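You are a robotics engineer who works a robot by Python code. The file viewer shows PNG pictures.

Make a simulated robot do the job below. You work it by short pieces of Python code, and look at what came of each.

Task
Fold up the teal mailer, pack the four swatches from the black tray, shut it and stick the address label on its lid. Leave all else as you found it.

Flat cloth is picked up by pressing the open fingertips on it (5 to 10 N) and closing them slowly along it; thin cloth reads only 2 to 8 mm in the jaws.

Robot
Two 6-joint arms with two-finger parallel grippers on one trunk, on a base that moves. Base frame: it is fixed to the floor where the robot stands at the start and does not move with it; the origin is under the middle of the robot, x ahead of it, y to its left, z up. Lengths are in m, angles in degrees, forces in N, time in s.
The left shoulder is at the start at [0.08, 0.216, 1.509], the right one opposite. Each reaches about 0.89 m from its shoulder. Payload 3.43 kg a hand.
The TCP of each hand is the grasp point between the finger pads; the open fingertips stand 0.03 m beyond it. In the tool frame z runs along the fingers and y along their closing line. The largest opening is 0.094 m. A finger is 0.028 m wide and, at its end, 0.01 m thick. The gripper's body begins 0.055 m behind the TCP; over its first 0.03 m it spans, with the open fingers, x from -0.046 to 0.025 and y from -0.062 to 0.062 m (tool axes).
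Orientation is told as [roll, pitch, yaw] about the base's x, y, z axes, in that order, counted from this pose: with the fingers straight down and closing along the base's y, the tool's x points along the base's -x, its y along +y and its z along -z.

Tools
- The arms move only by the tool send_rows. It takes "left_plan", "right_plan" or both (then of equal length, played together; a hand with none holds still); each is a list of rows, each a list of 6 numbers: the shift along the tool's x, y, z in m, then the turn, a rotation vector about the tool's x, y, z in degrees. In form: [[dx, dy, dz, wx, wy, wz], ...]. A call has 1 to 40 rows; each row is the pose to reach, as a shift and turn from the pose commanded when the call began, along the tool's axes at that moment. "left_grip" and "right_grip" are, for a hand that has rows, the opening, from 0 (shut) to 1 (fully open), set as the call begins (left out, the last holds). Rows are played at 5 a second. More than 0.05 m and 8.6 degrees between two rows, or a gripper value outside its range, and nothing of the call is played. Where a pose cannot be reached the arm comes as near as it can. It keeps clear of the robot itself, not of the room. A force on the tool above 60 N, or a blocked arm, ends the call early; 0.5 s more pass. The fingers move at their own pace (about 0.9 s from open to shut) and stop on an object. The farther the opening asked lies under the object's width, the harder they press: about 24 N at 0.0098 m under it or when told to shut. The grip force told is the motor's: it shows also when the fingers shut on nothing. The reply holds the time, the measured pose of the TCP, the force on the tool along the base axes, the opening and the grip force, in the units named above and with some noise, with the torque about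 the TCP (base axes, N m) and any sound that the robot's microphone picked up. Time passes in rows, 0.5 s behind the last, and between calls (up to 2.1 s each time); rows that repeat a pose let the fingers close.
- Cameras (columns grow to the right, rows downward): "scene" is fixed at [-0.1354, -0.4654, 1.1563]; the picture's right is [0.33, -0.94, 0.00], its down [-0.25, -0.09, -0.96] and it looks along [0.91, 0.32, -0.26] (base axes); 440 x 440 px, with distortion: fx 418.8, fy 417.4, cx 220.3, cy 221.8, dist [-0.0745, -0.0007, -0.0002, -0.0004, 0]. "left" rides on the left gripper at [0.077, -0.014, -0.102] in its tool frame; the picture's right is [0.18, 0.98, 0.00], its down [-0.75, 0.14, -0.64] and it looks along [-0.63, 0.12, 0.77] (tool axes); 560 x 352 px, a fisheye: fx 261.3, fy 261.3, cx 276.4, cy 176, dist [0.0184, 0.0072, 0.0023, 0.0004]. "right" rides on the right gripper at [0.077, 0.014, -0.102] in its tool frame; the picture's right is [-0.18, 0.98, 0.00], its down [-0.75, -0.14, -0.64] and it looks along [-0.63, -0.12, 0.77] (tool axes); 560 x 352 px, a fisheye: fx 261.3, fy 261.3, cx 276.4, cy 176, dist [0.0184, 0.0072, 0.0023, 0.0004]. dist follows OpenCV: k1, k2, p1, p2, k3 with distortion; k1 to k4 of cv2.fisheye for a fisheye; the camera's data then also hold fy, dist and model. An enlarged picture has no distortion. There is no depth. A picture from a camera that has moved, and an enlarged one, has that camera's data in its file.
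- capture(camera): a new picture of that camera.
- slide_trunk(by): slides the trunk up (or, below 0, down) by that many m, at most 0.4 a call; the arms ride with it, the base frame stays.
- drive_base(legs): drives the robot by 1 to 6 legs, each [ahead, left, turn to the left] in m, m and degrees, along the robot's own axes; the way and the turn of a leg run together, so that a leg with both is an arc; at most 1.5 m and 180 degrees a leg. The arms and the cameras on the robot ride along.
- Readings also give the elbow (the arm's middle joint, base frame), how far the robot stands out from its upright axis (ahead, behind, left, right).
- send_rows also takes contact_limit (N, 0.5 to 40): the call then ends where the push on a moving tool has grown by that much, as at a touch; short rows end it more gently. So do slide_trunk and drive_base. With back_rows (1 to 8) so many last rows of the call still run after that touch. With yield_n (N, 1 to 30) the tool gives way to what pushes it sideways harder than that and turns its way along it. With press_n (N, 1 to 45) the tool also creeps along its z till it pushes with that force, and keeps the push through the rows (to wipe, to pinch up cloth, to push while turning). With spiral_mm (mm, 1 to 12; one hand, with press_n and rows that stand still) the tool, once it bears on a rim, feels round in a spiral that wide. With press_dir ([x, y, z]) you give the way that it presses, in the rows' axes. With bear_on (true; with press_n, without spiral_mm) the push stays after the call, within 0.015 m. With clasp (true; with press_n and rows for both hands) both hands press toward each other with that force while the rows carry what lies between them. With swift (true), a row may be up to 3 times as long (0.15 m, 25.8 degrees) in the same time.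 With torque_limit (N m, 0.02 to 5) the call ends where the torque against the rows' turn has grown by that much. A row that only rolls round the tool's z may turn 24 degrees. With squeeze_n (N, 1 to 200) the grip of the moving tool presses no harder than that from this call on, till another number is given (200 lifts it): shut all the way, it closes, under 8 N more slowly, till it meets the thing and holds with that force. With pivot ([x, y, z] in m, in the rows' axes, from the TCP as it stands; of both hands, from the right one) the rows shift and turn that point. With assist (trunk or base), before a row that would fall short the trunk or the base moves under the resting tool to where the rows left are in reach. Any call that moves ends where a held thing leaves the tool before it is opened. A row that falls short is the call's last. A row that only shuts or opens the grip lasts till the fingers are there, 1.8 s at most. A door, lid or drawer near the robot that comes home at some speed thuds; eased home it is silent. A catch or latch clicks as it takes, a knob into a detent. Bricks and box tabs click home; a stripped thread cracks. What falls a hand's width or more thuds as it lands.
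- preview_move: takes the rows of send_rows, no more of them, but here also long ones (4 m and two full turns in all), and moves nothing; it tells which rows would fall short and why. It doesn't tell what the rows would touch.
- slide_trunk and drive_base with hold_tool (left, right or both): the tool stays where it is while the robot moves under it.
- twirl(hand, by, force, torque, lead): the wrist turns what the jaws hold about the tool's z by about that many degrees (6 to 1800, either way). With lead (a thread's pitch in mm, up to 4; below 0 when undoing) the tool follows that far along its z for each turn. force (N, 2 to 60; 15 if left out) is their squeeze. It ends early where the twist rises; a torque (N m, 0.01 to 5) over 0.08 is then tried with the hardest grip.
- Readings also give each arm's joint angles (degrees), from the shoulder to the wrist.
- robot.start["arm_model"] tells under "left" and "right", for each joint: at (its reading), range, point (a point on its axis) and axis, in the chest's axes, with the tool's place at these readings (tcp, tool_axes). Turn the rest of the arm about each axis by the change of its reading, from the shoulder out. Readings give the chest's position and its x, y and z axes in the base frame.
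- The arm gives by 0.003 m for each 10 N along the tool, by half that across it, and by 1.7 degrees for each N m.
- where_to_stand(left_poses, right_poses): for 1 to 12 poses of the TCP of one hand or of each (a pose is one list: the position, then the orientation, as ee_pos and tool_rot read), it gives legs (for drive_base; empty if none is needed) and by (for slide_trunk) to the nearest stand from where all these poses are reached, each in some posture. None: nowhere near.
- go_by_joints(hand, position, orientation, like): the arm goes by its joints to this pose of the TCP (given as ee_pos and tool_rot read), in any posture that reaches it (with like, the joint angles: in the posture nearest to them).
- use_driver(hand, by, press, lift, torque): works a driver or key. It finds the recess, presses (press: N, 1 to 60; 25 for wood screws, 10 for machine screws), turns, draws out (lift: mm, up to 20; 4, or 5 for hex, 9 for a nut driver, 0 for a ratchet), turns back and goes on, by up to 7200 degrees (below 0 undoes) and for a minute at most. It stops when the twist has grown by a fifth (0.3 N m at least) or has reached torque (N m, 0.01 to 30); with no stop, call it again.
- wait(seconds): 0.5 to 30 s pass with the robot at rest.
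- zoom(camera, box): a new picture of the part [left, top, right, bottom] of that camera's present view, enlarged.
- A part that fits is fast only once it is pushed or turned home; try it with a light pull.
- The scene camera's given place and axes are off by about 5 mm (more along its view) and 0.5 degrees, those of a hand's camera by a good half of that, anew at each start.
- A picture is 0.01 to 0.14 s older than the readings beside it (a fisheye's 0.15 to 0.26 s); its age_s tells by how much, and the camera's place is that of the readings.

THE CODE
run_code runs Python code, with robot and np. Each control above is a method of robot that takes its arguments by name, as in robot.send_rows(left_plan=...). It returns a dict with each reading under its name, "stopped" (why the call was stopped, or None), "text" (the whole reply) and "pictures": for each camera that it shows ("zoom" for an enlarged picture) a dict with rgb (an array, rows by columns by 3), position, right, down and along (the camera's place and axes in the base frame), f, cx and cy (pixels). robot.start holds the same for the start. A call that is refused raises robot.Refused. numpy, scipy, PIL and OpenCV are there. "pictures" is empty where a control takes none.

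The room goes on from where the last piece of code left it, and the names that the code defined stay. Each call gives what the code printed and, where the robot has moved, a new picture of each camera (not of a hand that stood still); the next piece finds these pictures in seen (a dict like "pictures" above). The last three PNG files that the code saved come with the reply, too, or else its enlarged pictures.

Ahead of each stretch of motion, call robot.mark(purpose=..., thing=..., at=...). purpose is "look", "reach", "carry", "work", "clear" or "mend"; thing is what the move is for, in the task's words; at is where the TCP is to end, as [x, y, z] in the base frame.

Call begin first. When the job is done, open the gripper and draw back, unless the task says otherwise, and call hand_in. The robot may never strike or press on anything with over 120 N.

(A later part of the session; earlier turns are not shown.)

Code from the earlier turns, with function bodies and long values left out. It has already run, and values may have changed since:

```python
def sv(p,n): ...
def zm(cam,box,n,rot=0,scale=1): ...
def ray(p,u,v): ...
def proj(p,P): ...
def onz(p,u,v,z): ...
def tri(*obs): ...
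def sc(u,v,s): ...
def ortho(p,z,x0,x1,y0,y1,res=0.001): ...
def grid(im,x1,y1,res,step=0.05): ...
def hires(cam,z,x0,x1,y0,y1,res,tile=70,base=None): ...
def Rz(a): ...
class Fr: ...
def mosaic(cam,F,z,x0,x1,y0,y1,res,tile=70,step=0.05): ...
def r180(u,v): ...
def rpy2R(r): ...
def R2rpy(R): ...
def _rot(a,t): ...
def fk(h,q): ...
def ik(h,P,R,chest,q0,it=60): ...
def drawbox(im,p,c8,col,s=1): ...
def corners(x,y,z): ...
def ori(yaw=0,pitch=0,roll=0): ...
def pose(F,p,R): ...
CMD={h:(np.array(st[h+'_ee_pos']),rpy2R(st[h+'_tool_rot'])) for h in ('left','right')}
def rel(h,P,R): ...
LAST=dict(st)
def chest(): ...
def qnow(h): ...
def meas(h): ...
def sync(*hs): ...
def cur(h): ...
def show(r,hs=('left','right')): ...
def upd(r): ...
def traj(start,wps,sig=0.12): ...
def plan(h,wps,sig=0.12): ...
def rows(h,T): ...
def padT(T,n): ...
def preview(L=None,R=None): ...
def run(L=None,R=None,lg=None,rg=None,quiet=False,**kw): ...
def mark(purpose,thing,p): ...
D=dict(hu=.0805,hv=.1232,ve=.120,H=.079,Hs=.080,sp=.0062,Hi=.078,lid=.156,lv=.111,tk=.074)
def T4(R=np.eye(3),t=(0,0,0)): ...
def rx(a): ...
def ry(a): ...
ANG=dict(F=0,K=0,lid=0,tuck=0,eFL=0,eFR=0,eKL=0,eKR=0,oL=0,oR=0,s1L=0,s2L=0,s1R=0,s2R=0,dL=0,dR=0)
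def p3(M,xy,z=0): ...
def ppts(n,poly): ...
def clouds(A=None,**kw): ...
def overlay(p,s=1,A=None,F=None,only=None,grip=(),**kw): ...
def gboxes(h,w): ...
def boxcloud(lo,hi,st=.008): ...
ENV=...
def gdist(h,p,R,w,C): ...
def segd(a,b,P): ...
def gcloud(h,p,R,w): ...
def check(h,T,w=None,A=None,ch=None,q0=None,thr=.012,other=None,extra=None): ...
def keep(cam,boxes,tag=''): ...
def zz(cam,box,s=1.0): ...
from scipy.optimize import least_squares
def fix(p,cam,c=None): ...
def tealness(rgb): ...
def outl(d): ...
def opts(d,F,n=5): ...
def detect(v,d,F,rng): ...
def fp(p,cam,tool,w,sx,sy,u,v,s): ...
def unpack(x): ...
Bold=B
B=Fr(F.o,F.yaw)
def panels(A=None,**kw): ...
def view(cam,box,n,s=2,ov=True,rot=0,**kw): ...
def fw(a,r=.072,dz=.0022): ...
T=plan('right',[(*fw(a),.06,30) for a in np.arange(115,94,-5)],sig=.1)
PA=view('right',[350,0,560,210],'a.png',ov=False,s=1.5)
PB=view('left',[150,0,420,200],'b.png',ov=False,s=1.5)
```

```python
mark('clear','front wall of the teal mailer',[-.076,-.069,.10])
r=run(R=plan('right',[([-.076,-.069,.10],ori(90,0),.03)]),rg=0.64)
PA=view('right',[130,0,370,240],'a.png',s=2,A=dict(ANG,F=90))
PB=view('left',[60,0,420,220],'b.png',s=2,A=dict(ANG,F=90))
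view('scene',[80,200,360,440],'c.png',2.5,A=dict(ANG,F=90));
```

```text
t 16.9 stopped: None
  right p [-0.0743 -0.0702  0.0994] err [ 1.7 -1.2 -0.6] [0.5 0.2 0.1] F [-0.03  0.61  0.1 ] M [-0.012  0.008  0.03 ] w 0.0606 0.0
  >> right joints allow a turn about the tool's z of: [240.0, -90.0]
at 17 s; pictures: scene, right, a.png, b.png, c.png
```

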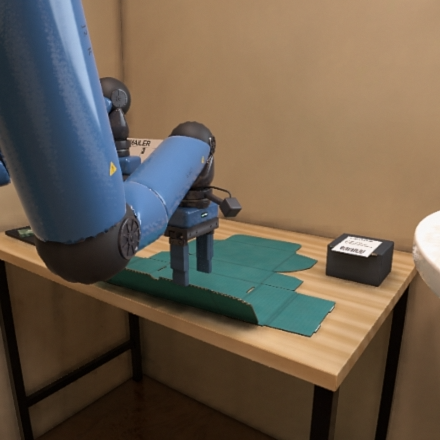

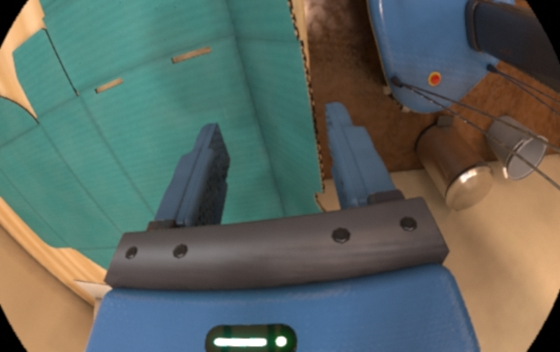

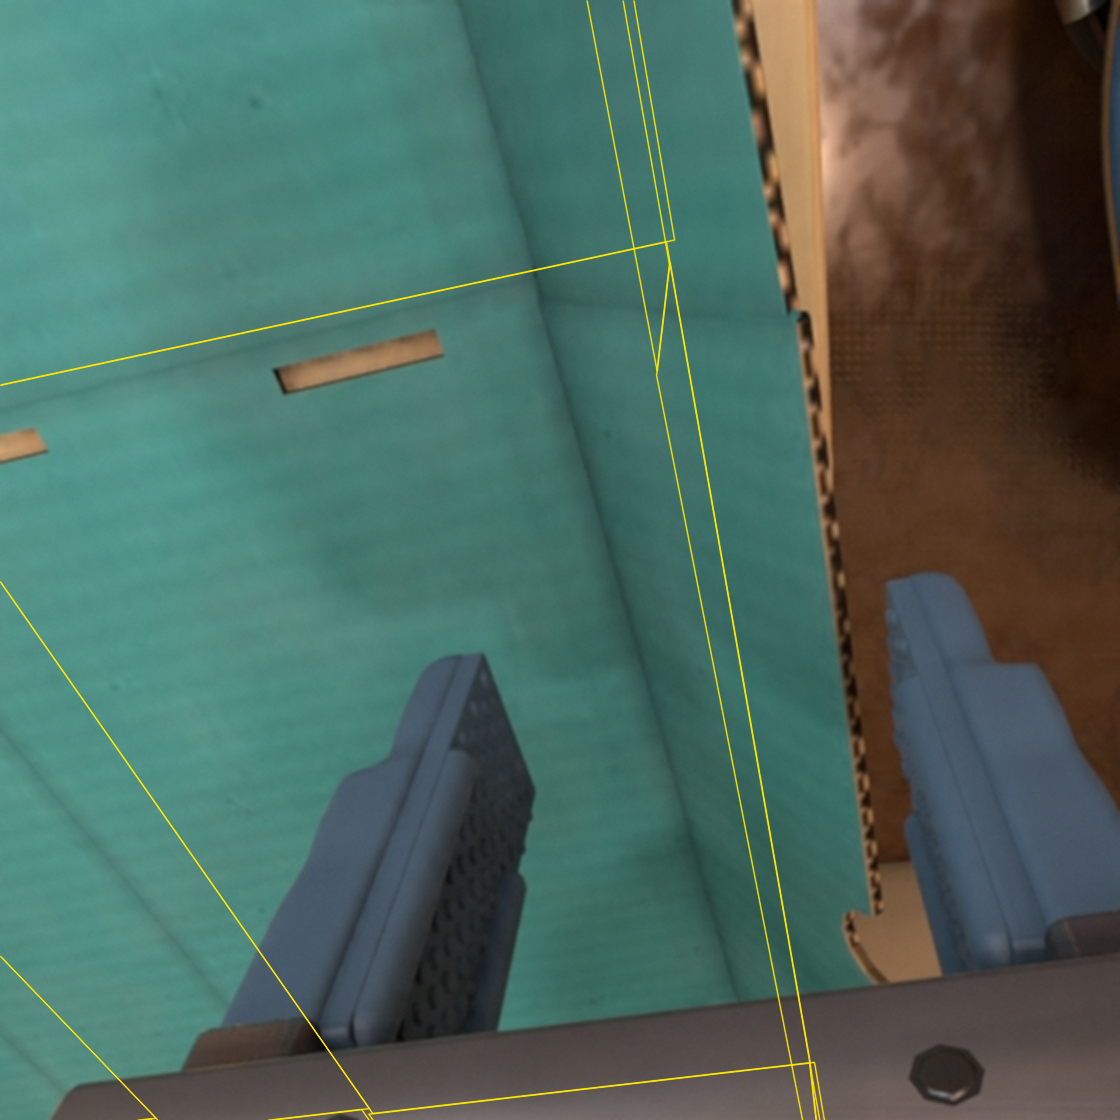

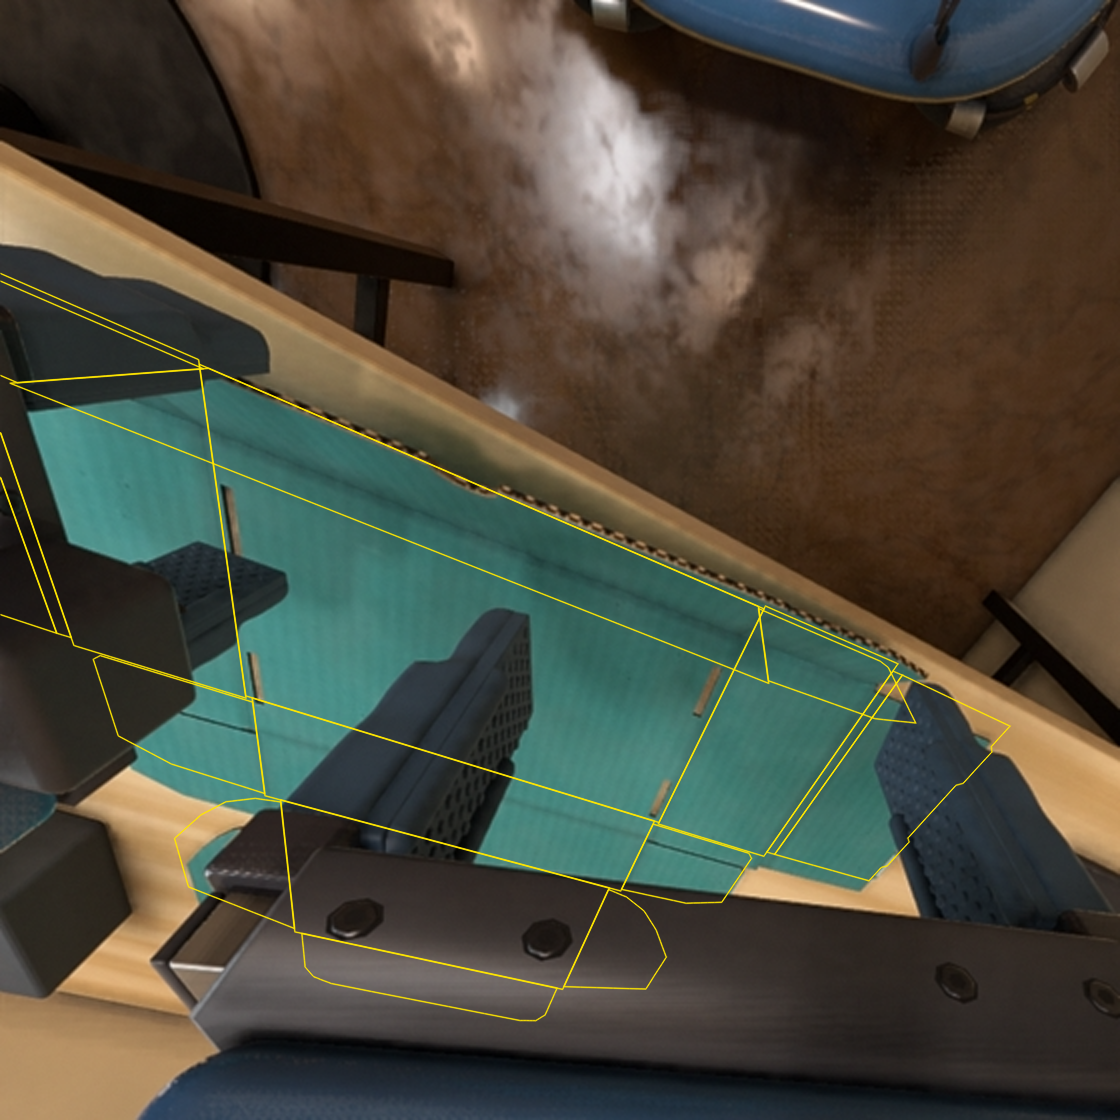

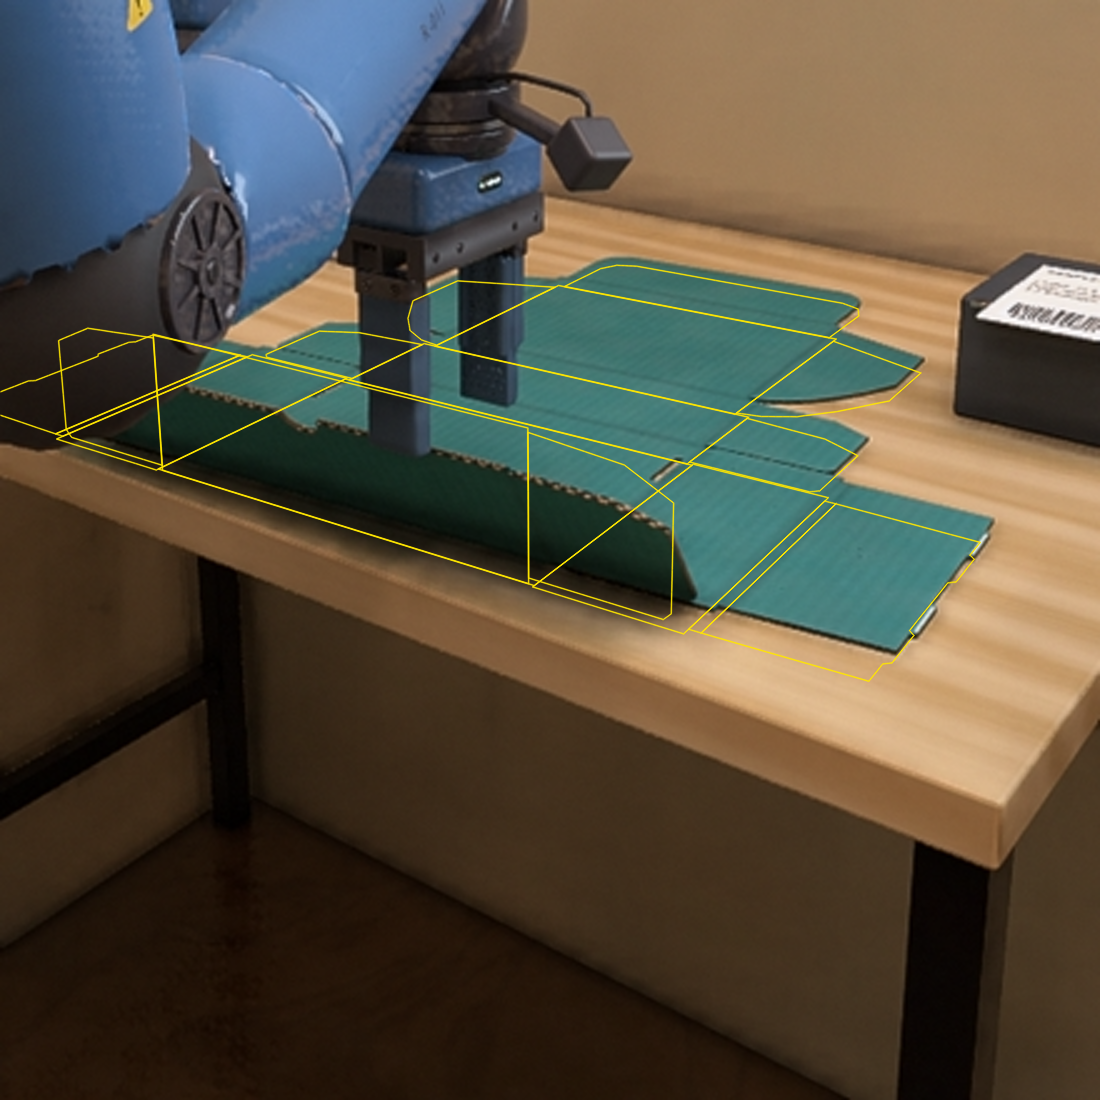

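```python
def fitbox(obs,free,pose=True,A=None,apply=False,z=False):
    "obs: (pic,scale,panel,(a,b[,zoff]),(u,v)) or (pic,scale,panel,((a,b),(a2,b2)),(u,v)) for a point on a line"
    A0=dict(ANG if A is None else A)
    def un(x):
        F=Fr(B.w([x[0],x[1],0]),B.yaw+x[2]*10) if pose else B; A=dict(A0); A.update({k:A0[k]+x[3+i]*100 for i,k in enumerate(free)}); return F,A
    def res(x):
        F,A=un(x);PN=panels(A);r=[]
        for p,s,n,ab,uv in obs:
            M=PN[n][0];uv=np.array(sc(*uv,s));o,d=ray(p,*uv)
            if isinstance(ab[0],(tuple,list)):
                a,b=[F.w(p3(M,np.array([q[:2]]),q[2] if len(q)>2 else 0))[0] for q in ab];nn=np.cross(b-a,d);r.append((a-o)@nn/np.linalg.norm(nn))
            else:
                P=F.w(p3(M,np.array([ab[:2]]),ab[2] if len(ab)>2 else 0))[0];e=P-o-d*((P-o)@d);r+=[e@p['right'],e@p['down']+0*e@d]
        return np.r_[np.array(r)*1000,x*.01]
    s=least_squares(res,np.zeros(3+len(free)),x_scale=.01);F,A=un(s.x)
    print('shift',(s.x[:2]*1000).round(1),'yaw',round(s.x[2]*10,2),{k:round(A[k],1) for k in free},'res',s.fun[:-len(s.x)].round(1))
    if apply: setB(F); ANG.update(A)
    return F,A
ENVW={k:Bold.w(v+[0,0,.004]) for k,v in ENV.items()}
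def setB(F):
    global B; B=F; ENV.update({k:B.l(v) for k,v in ENVW.items()})
PS=view('scene',[80,200,360,440],None)
t=.0015
F1,A1=fitbox([(PS,2.5,'iR',(-D['iw'],-D['Hi'],t),(895,649)),(PS,2.5,'iR',(D['iw'],-D['Hi'],t),(993,518)),
 (PA,2,'F',(-D['H'],-D['ve'],t),(797,312)),(PA,2,'base',(-D['hu'],-D['hv']+.001,t),(540,297)),(PA,2,'F',((-D['H'],0,t),(-D['H'],.1,t)),(868,910)),
 (PB,2,'base',(D['hu']+.002,D['ve'],t),(648,842)),(PB,2,'base',(D['hu']+.002,-D['ve'],t),(257,731)),(PB,2,'F',((-D['H'],0),(-D['H'],.1)),(700,569))],['F'],apply=True)
sv(overlay(PA,2),'a.png'); sv(overlay(PB,2),'b.png')
```

```text
shift [20.3  1. ] yaw 1.2 {'F': np.float64(56.6)} res [-1.   0.1 -0.7 -0.3  0.5 -0.4  0.5 -3.4  1.   0.   0.6  0.8  2.1 -1.4]
at 17 s; pictures: a.png, b.png
```

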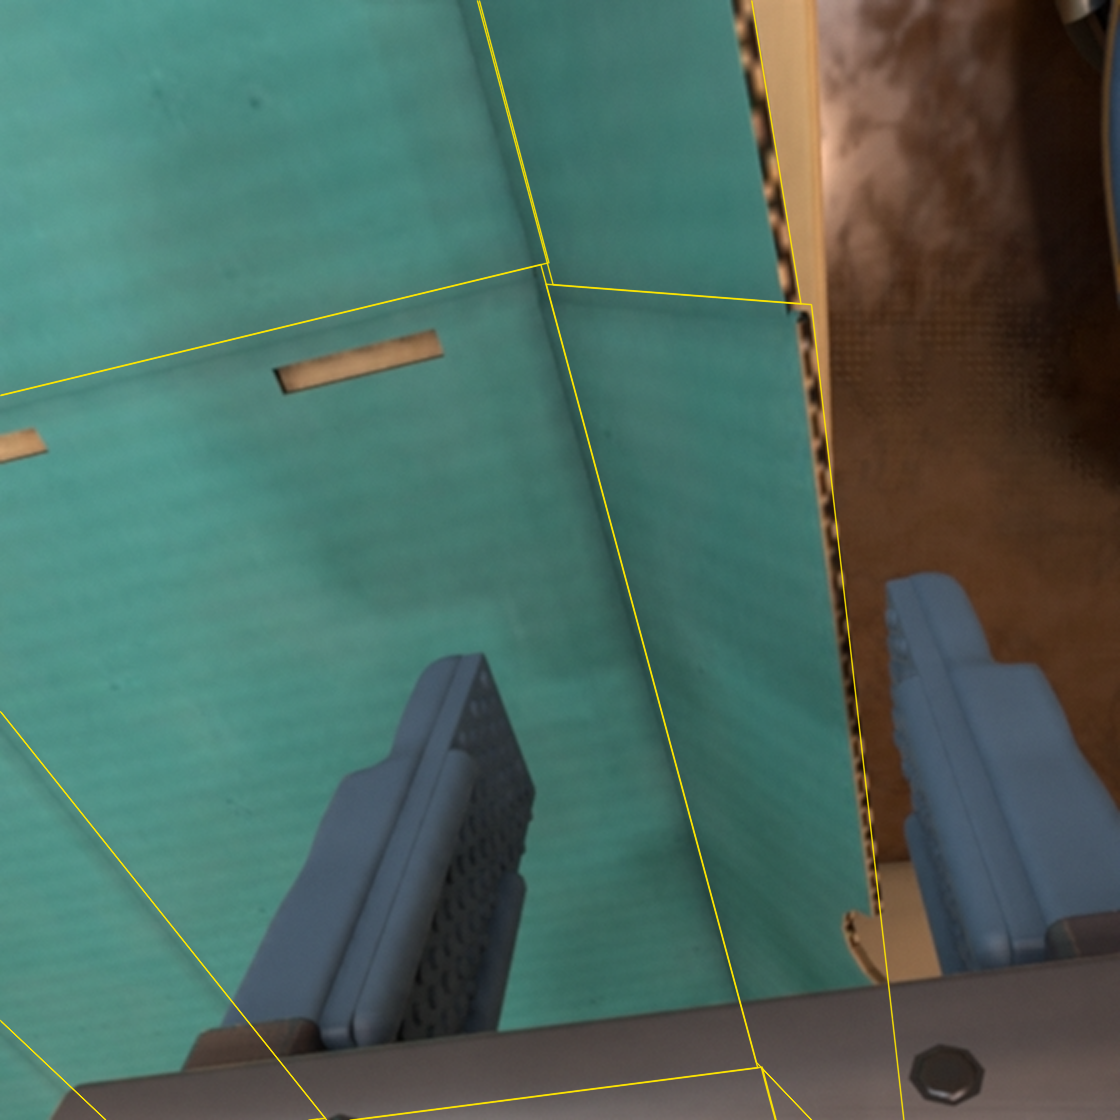

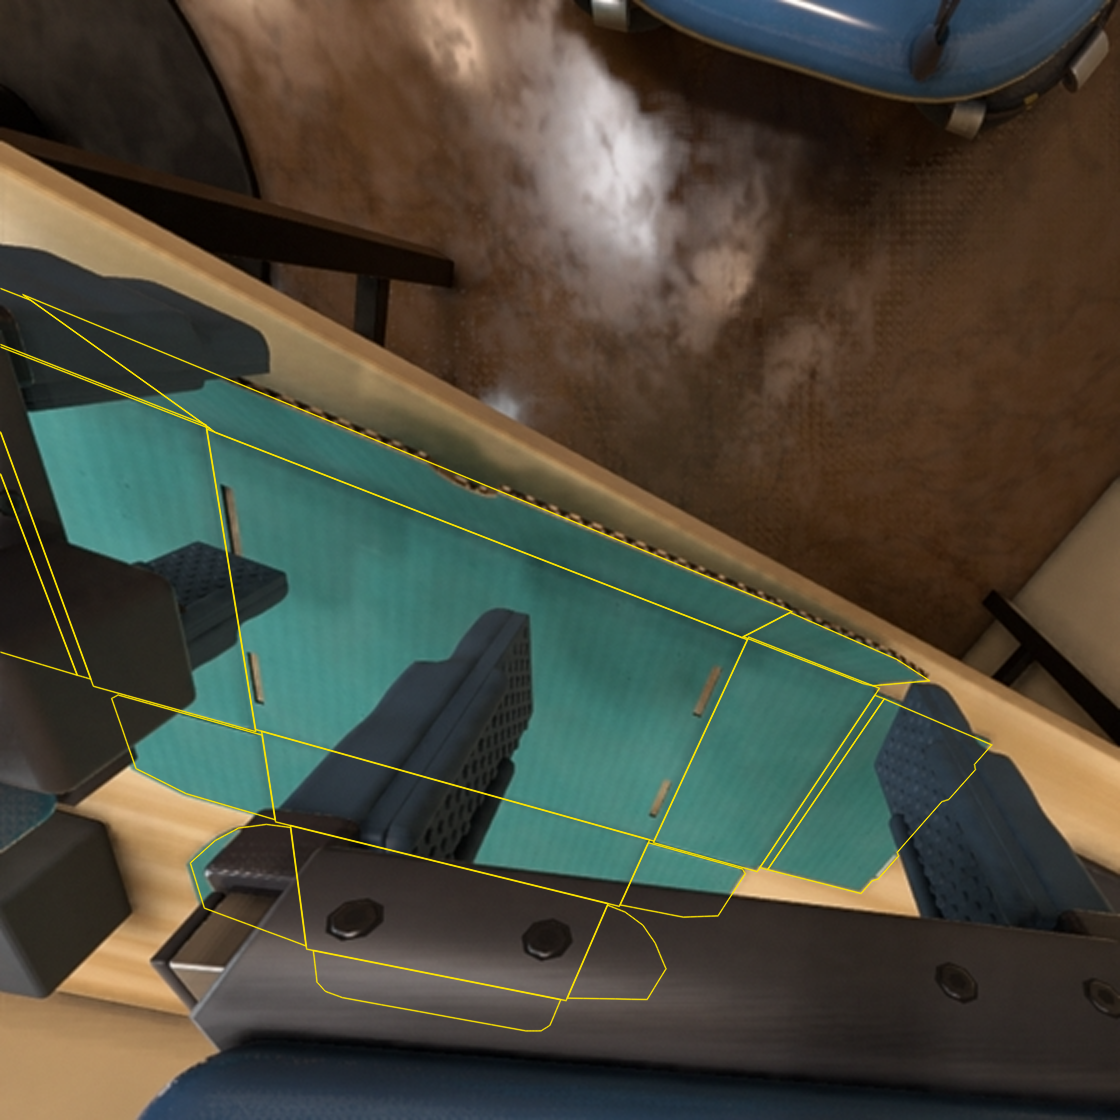

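```python
def stand(u,v,hd,z=None): 
    o=B.w([u,v,0]); o[2]=LAST['chest position'][2] if z is None else z; return Fr(o,B.yaw+hd)
def tipat(h,pt,R,loc): 
    "TCP position that puts the tool point loc at pt"
    return np.array(pt,float)-R@np.array(loc,float)
print(B.o,B.yaw,B.l(chest().o),cur('left')[0],cur('right')[0])
CH=stand(-.39,.05,-4)
RH=ori(90,0,8); pRH=tipat('right',[0,-.232,.003],RH,[0,0,.03])
TR=plan('right',[([-.085,-.10,.125],ori(90),.1),(pRH+[0,0,.03],RH,.15)])
RL=ori(0); 
TL=plan('left',[([-.148,.02,.125],RL,.1)])
check('right',TR,w=.094); check('left',TL,w=.03)
def fpush(a,r): a_=np.radians(a); return np.array([-D['hu']-r*np.cos(a_)-.0015*np.sin(a_)-.0135,.02,.0015+r*np.sin(a_)-.0015*np.cos(a_)+.03])
TF=traj(TL[-1],[([-.142,.02,.088],RL,.08),(fpush(90,.064),RL,.06)]+[(fpush(a,.064-.005*(a-90)/60),RL,.05) for a in range(100,151,10)])
q=ik('left',B.w(TL[-1][0]),B.R@RL,CH,qnow('left'))[0]; qL=check('left',TF,w=.03,ch=CH,q0=q,other=('right',pRH,RH,.094))
q=ik('right',B.w(pRH),B.R@RH,CH,qnow('right'))[0]; check('right',[(pRH+[0,0,.03],RH),(pRH,RH)],w=.094,ch=CH,q0=q)
check('left',[(np.array([.238,.165,.03]),ori(0,0,-7)),(np.array([.238,.16,.055]),ori(0,0,-45))],w=.03,ch=CH,q0=ik('left',B.w([.238,.165,.03]),B.R@RL,CH,qL)[0],thr=.04)
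rb=LAST['robot x, y, heading']; print(rb,CH.o,CH.yaw)
```

```text
[ 0.60975371 -0.13577058  0.80019887] -11.490087408778495 [-0.62369546  0.01125704  0.58800113] [-0.117174    0.0892177   0.17350113] [-0.0977285  -0.06795268  0.1       ]
right 10 rows; ik err 0.0000 qmin [  -4.   12.   69.    0. -111.  -98.] qmax [ 21.  26.  98.   8. -96. -74.] maxstep 6.0
   near: 
left 7 rows; ik err 0.0000 qmin [ -38.   23.   84.   -0. -115.   26.] qmax [ -30.   26.   89.    0. -107.   29.] maxstep 2.0
   near: 
left 15 rows; ik err 0.0003 qmin [ -54.  -10.  105.    0. -115.   43.] qmax [ -39.   -1.  124.    0. -104.   58.] maxstep 2.0
   near: F/tip+1 -5@4, F/tip-1 -5@4
right 2 rows; ik err 0.0000 qmin [  12.   -3.  101.    8. -106. -105.] qmax [  12.   -2.  106.    8. -101. -104.] maxstep 5.0
   near: iR/tip+1 0@1, iR/tip-1 0@1, desk/tip-1 2@1, desk/tip+1 2@1
left 2 rows; ik err 0.0000 qmin [ -3.  32.  42.   7. -84. -13.] qmax [  9.  34.  52.  45. -83.   7.] maxstep 38.0
   near: card/body -7@1, card/body2 -2@1, desk/tip+1 -2@0, dL/tip+1 0@0, dL/tip-1 1@0, desk/tip-1 3@0, card/wrist 10@1, desk/fin+1 23@0, dL/fin+1 23@0, dL/fin-1 26@0, card/fin+1 27@1, desk/fin-1 28@0, lid/tip-1 29@0, card/fore 36@1, lid/fin-1 39@0
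[0.0005, 0.0009, 0.1] [ 0.23752955 -0.00908525  1.3882    ] -15.490087408778495
at 17 s; pictures: none, as the robot has not moved
```

```python
preview(L=TL,R=TR)
mark('reach','teal mailer (hold it down, front wall)',TR[-1][0])
r=run(L=TL,R=TR,lg=.3,rg=1.0)
r=upd(robot.drive_base(legs=[[0.237,0.022,-15.6]],hold_tool='both')); show(r); sync()
print(LAST['robot x, y, heading'],B.l(chest().o),qnow('left'),qnow('right'),LAST['stands out'])
```

```text
preview 10 every row is in reach
t 19.4 stopped: None
  left p [-0.1493  0.0213  0.1251] err [-1.3  1.3  0.1] [-0.1 -0.1 -0.1] F [-0.51 -0.    0.8 ] M [-0.027 -0.016  0.01 ] w 0.0282 0.0
  right p [ 0.0003 -0.2379  0.0592] err [ 0.3 -1.8 -3.5] [0.1 0.1 0.2] F [-0.53  0.1   0.1 ] M [-0.002  0.01   0.01 ] w 0.0941 0.1
  >> left joints allow a turn about the tool's z of: [190.0, -140.0]
  >> right joints allow a turn about the tool's z of: [270.0, -70.0]
t 22.6 stopped: None
  left p [-0.1494  0.0207  0.1252] err [-1.4  0.7  0.2] [ 0.1  0.4 -0.1] F [ 0.35 -0.23 -0.3 ] M [-0.037  0.033 -0.02 ] w 0.0282 0.1
  right p [ 0.0018 -0.2382  0.0605] err [ 1.8 -2.1 -2.2] [ 0.2 -0.1 -0.2] F [-0.45 -0.81  0.8 ] M [-0.022  0.006 -0.01 ] w 0.0941 0.1
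  >> cut short: leg 1
[0.1415, -0.0, -9.2] [-0.48848422  0.03986422  0.58850113] [ -44.1    3.2  112.     0.2 -115.5   41.6] [  15.8    8.9   92.8    8.2 -103.4 -101.6] [0.54, 0.392, 0.325, 0.418]
at 23 s; pictures: scene, right, left
```

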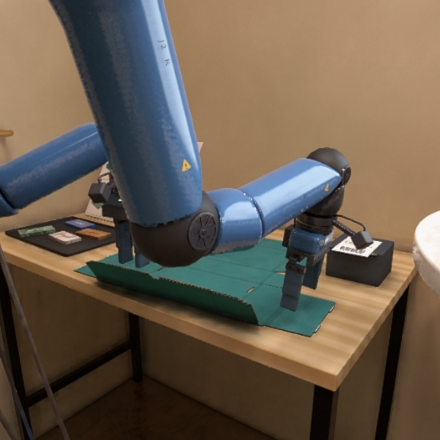

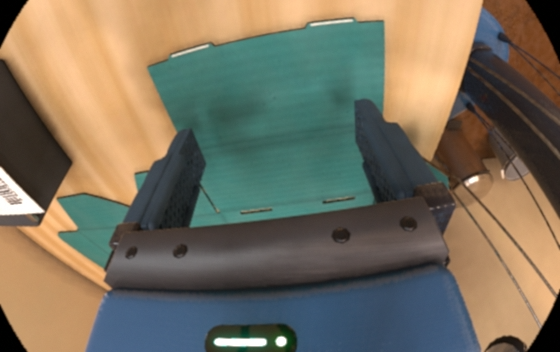

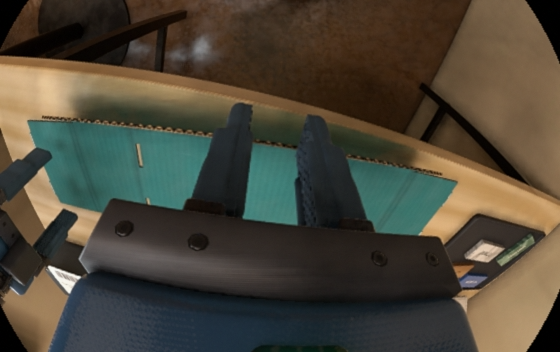

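```python
def tdir(h,d): return (CMD[h][1].T@B.R@np.array(d,float)).tolist()
def bear(h,n,rowsn=5,d=(0,0,-1),**kw):
    k={h[0].upper():[cur(h)]*rowsn}; return run(press_n=n,press_dir=tdir(h,d),bear_on=True,**k,**kw)
view('left',[80,40,480,260],'a.png',2)
mark('reach','teal mailer (hold it down)',pRH)
r=run(R=plan('right',[(pRH+[0,0,.003],RH,.05)]),L=plan('left',[([-.143,.02,.088],RL,.06)]))
r=bear('right',25)
```

```text
t 24.1 stopped: None
  left p [-0.1425  0.0198  0.0881] err [ 0.5 -0.2  0.1] [ 0.1 -0.2 -0.1] F [ 0.02 -0.1   0.  ] M [-0.006  0.029  0.02 ] w 0.0282 0.0
  right p [-0.0011 -0.2364  0.0358] err [-1.1 -0.2  0.1] [ 0.2 -0.  -0.2] F [-0.32  0.55  0.2 ] M [-0.031  0.004 -0.01 ] w 0.0941 0.0
  >> left joints allow a turn about the tool's z of: [210.0, -130.0]
  >> right joints allow a turn about the tool's z of: [270.0, -70.0]
t 25.2 stopped: None
  right p [ 0.0008 -0.2354  0.034 ] err [ 0.8  0.8 -1.7] [-0.3 -0.1 -0. ] F [-3.15  2.93 24.5 ] M [-0.131  0.341  0.   ] w 0.0941 0.1
  >> right joints allow a turn about the tool's z of: [270.0, -70.0]
at 25 s; pictures: scene, right, left, a.png
```

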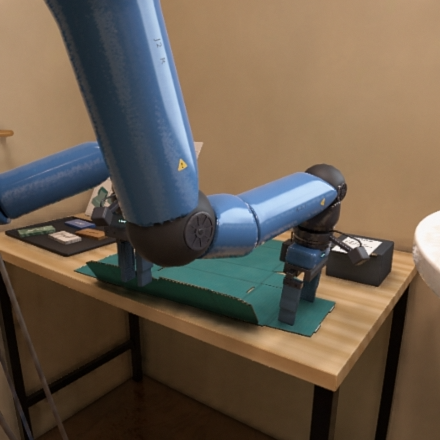

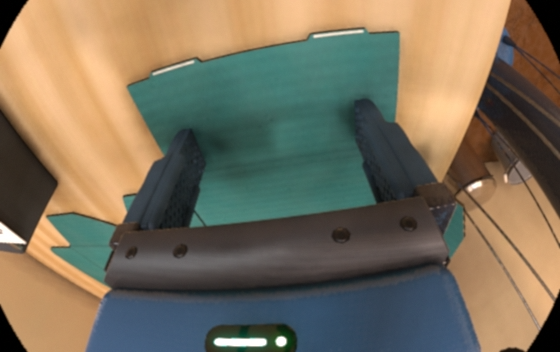

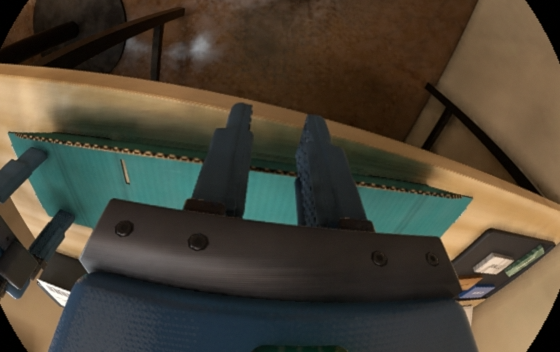

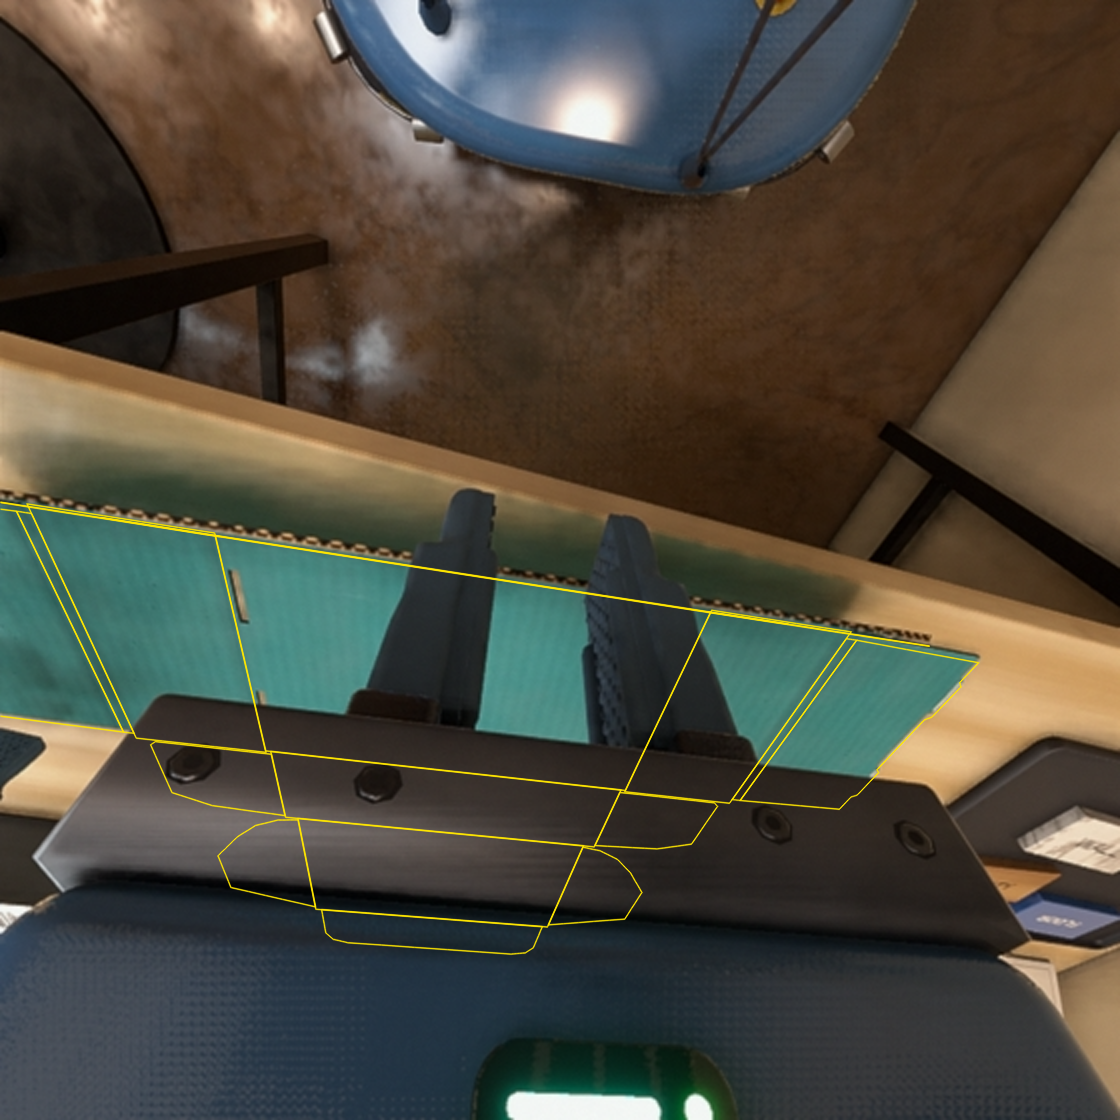

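```python
TF=plan('left',[(fpush(90,.064),RL,.05)]+[(fpush(a,.064-.005*(a-90)/60),RL,.05) for a in range(100,151,10)],sig=.08)
mark('work','front wall of the teal mailer',TF[-1][0])
r=run(L=TF+[TF[-1]],contact_limit=10); show(r,['right'])
PA=view('left',[80,40,480,260],'a.png',2,A=dict(ANG,F=150))
PS=view('scene',[80,200,360,440],'b.png',2.5,A=dict(ANG,F=150))
PB=view('right',[150,60,450,260],'c.png',2,A=dict(ANG,F=150))
```

```text
t 30.4 stopped: stopped in row 13 (left hand): the force on the tool changed by as much as was asked; the commanded pose now lies on the row's line, as far along as the tool got
  left p [-0.0495  0.021   0.0735] err [-8.2  1.  11.2] [-0.1 -0.3 -0.1] F [-2.9  -0.28  3.5 ] M [-0.012  0.059  0.   ] w 0.0282 0.1
  >> left joints allow a turn about the tool's z of: [200.0, -140.0]
  >> stopped in row 13 (left hand): the force on the tool changed by as much as was asked; the commanded pose now lies on the row's line, as far along as the tool got
t 30.4 stopped: stopped in row 13 (left hand): the force on the tool changed by as much as was asked; the commanded pose now lies on the row's line, as far along as the tool got
  right p [ 0.0009 -0.2354  0.034 ] err [0.1 0.  0. ] [ 0.1  0.1 -0.2] F [-3.61  1.71 25.2 ] M [-0.164  0.405 -0.08 ] w 0.0941 0.0
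  >> left joints allow a turn about the tool's z of: [200.0, -140.0]
  >> stopped in row 13 (left hand): the force on the tool changed by as much as was asked; the commanded pose now lies on the row's line, as far along as the tool got
at 30 s; pictures: scene, left, a.png, b.png, c.png
```

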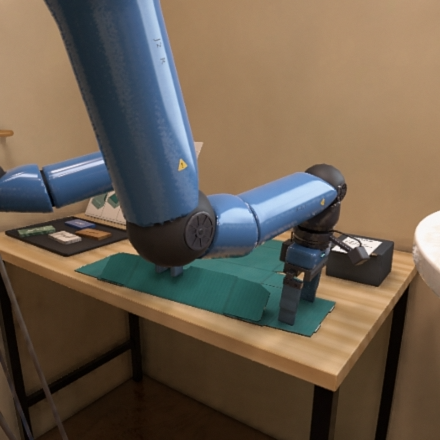

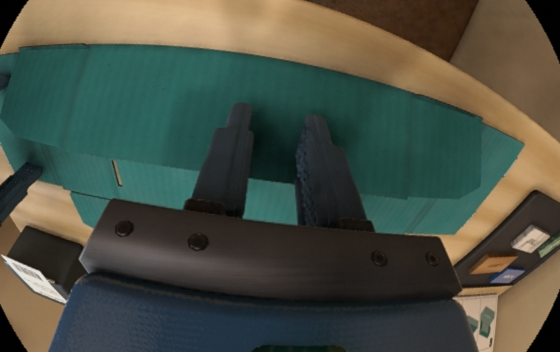

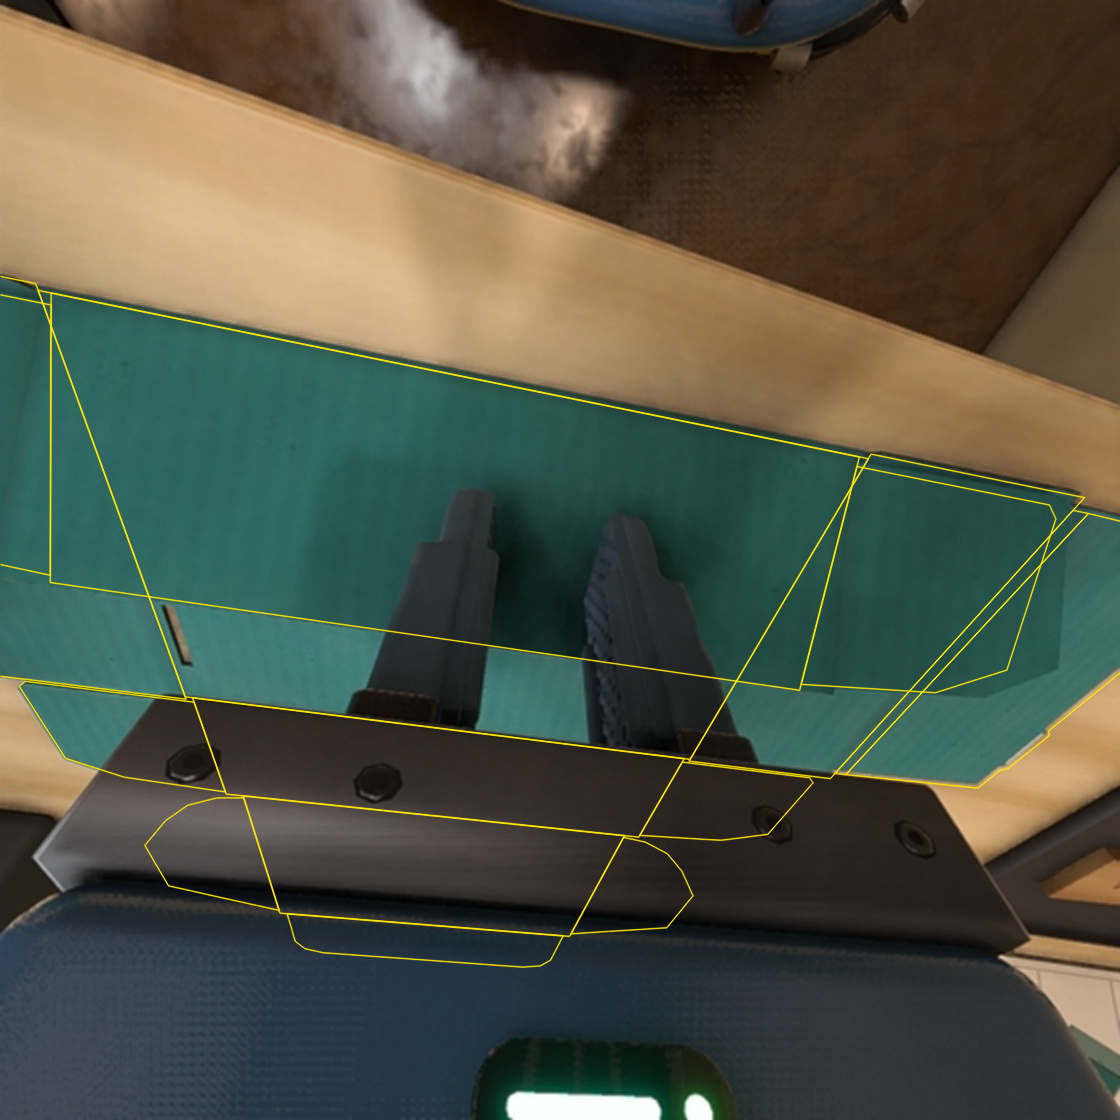

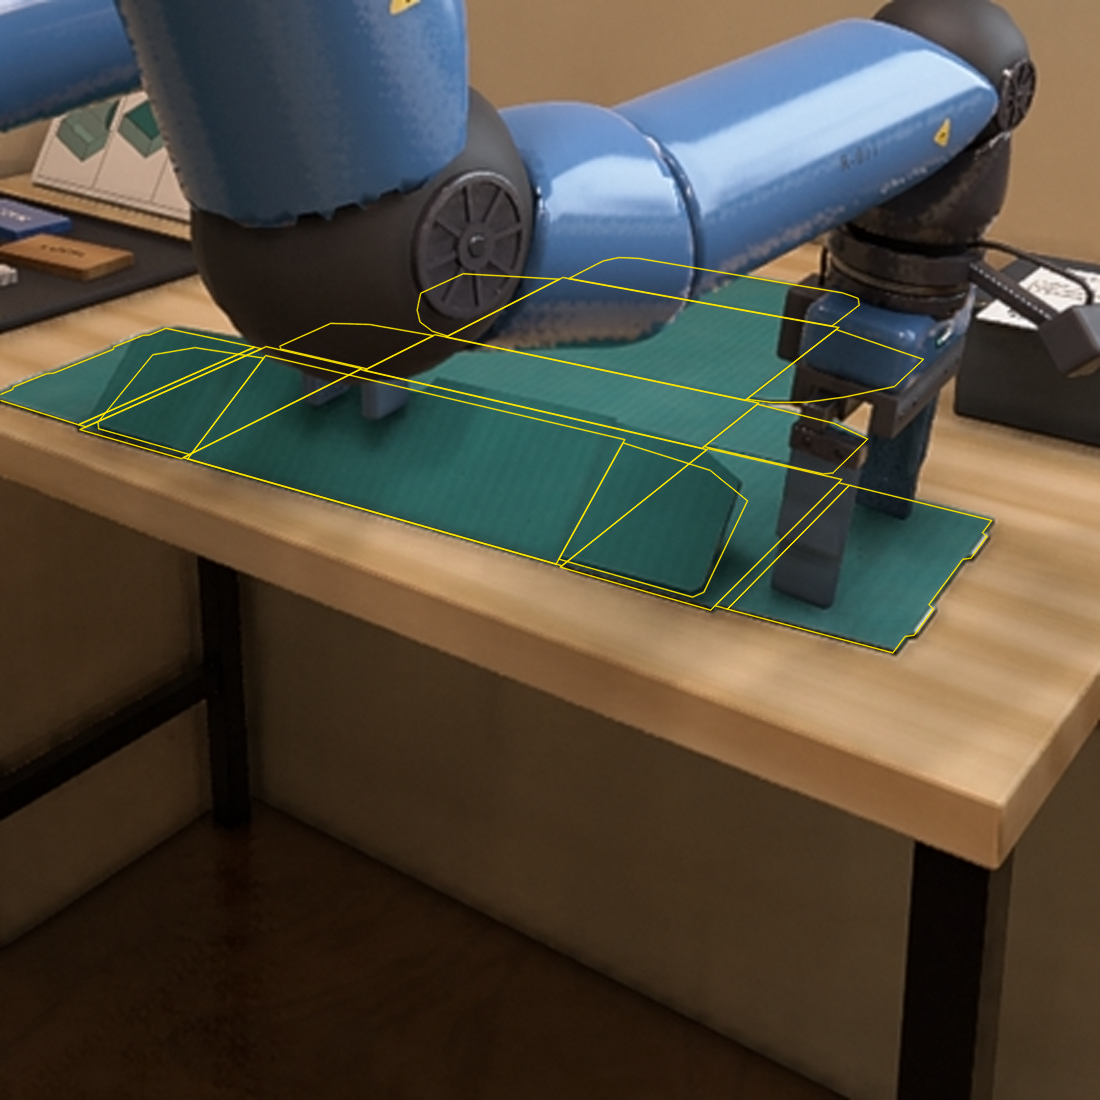

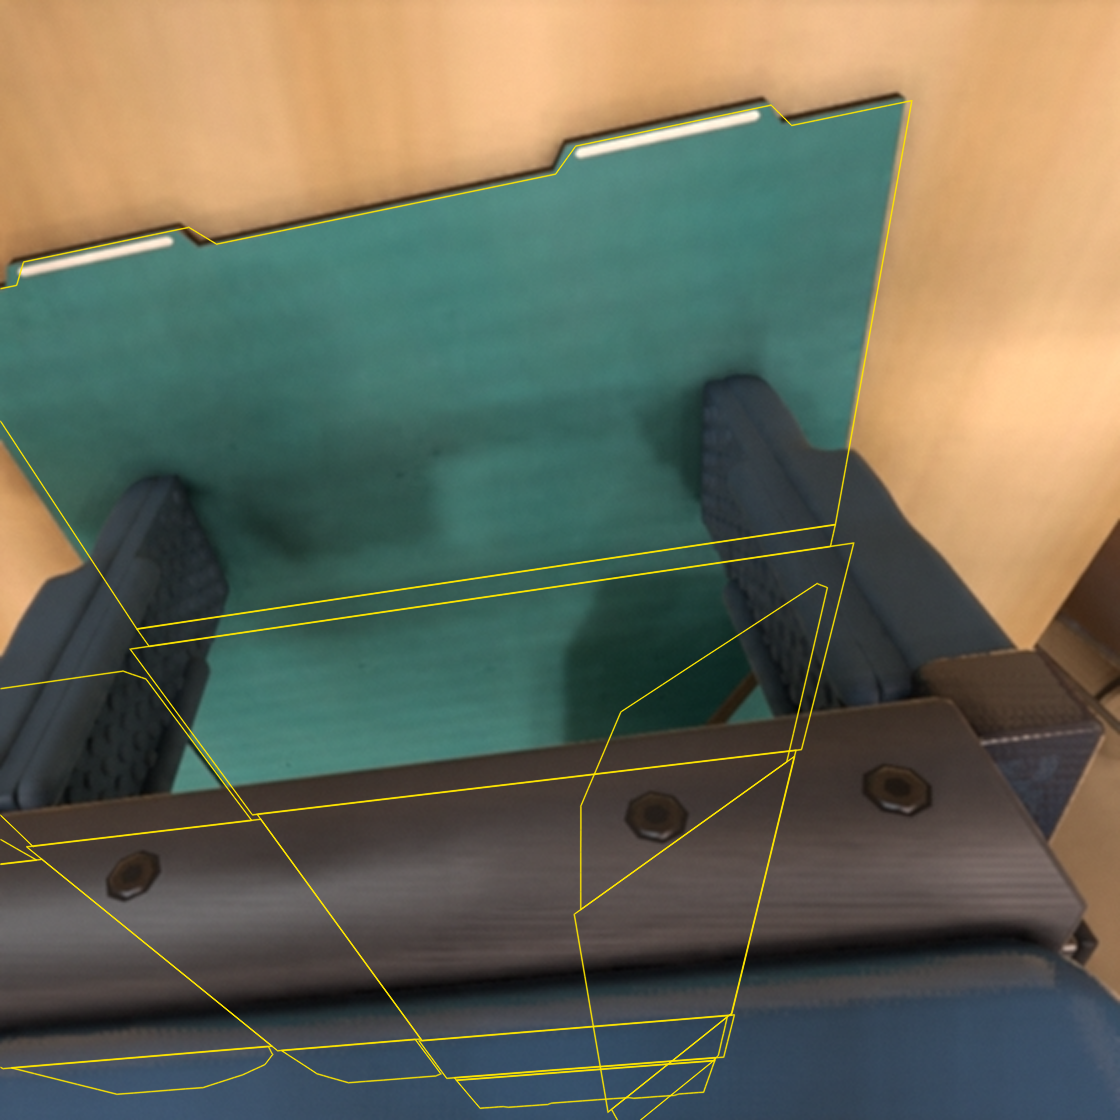

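```python
p=cur('left')[0]; e=p+[.0135,0,-.03]-[-D['hu']-.001,0,.0015]; r0=np.hypot(e[0],e[2]); a0=180-np.degrees(np.arctan2(e[2],e[0])); print(r0,a0)
def fp2(a): a_=np.radians(a); return p-e*[1,0,1]+[-r0*np.cos(a_),0,r0*np.sin(a_)]
T=[(fp2(a0+k),RL) for k in np.arange(2,17,2)]
r=run(L=T+[T[-1]],contact_limit=6)
PS=view('scene',[80,200,360,440],'b.png',2.5,A=dict(ANG,F=145))
```

```text
0.06019547976491667 135.75358853344358
t 31.7 stopped: stopped in row 4 (left hand): the force on the tool changed by as much as was asked; the commanded pose now lies on the row's line, as far along as the tool got
  left p [-0.0475  0.0204  0.0729] err [-7.8 -0.6 12.9] [ 0.   0.2 -0.1] F [-4.02  1.22  3.8 ] M [ 0.051  0.051 -0.01 ] w 0.0278 0.0
  >> left joints allow a turn about the tool's z of: [200.0, -140.0]
  >> stopped in row 4 (left hand): the force on the tool changed by as much as was asked; the commanded pose now lies on the row's line, as far along as the tool got
at 32 s; pictures: scene, b.png
```

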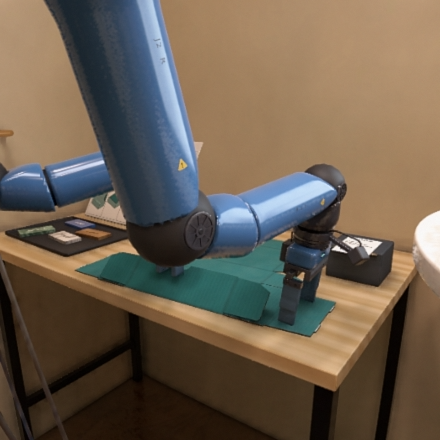

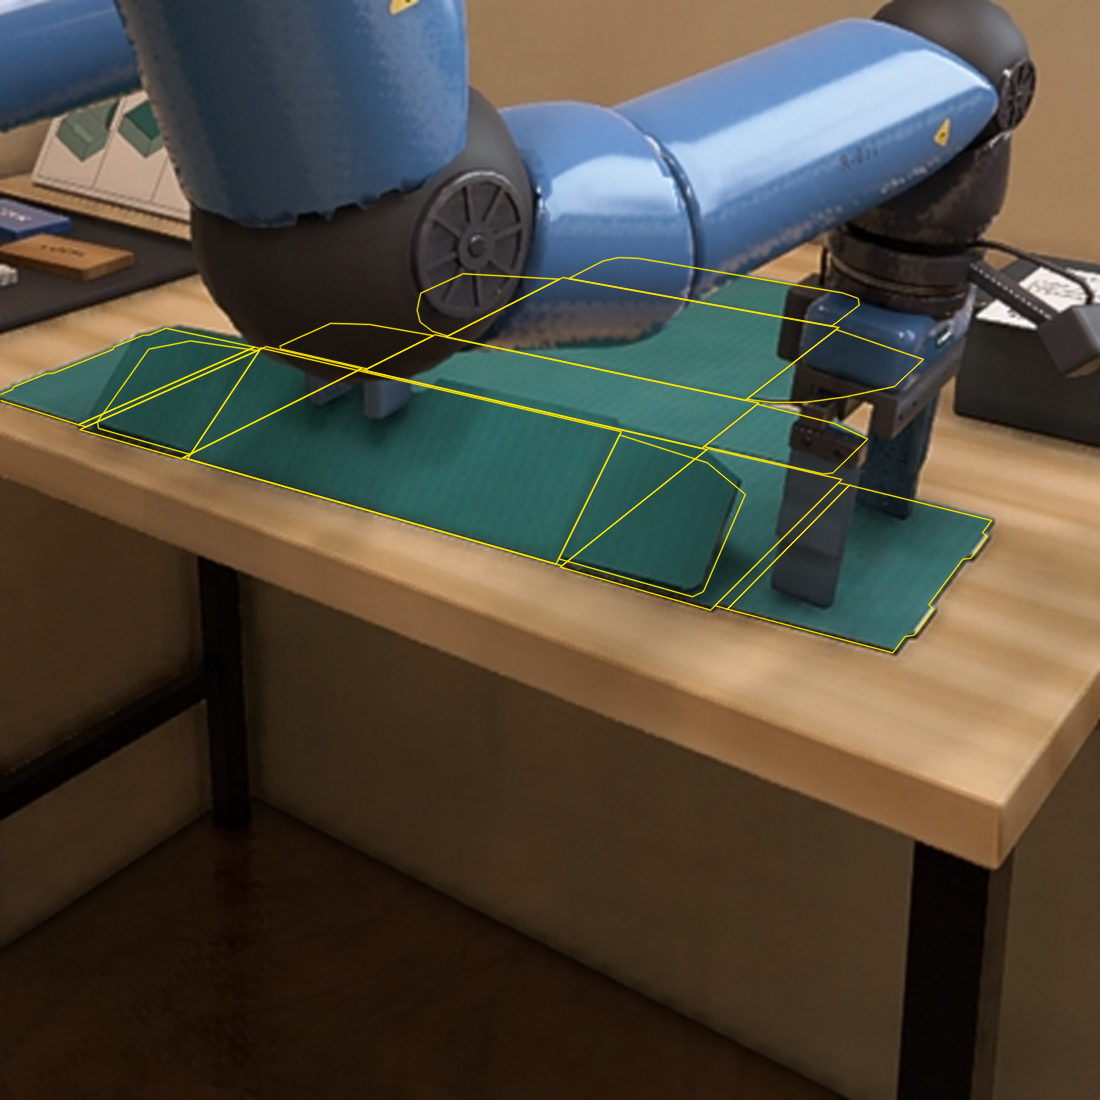

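```python
T=plan('left',[(fpush(a,.062),RL,.08) for a in (120,105,90,75)]+[([-.135,.03,.10],RL,.08),([-.125,.05,.125],RL,.08)],sig=.1)
mark('clear','front wall of the teal mailer',T[-1][0])
r=run(L=T)
PA=view('left',[80,40,480,260],'a.png',2,A=dict(ANG,F=77))
PS=view('scene',[80,200,360,440],'b.png',2.5,A=dict(ANG,F=77))
```

```text
t 34.7 stopped: None
  left p [-0.1231  0.0482  0.1226] err [ 1.9 -1.8 -2.4] [-0.1 -0.1  0.4] F [-1.08 -0.22 -0.6 ] M [0.006 0.022 0.   ] w 0.0279 0.1
  >> left joints allow a turn about the tool's z of: [200.0, -130.0]
at 35 s; pictures: scene, left, a.png, b.png
```

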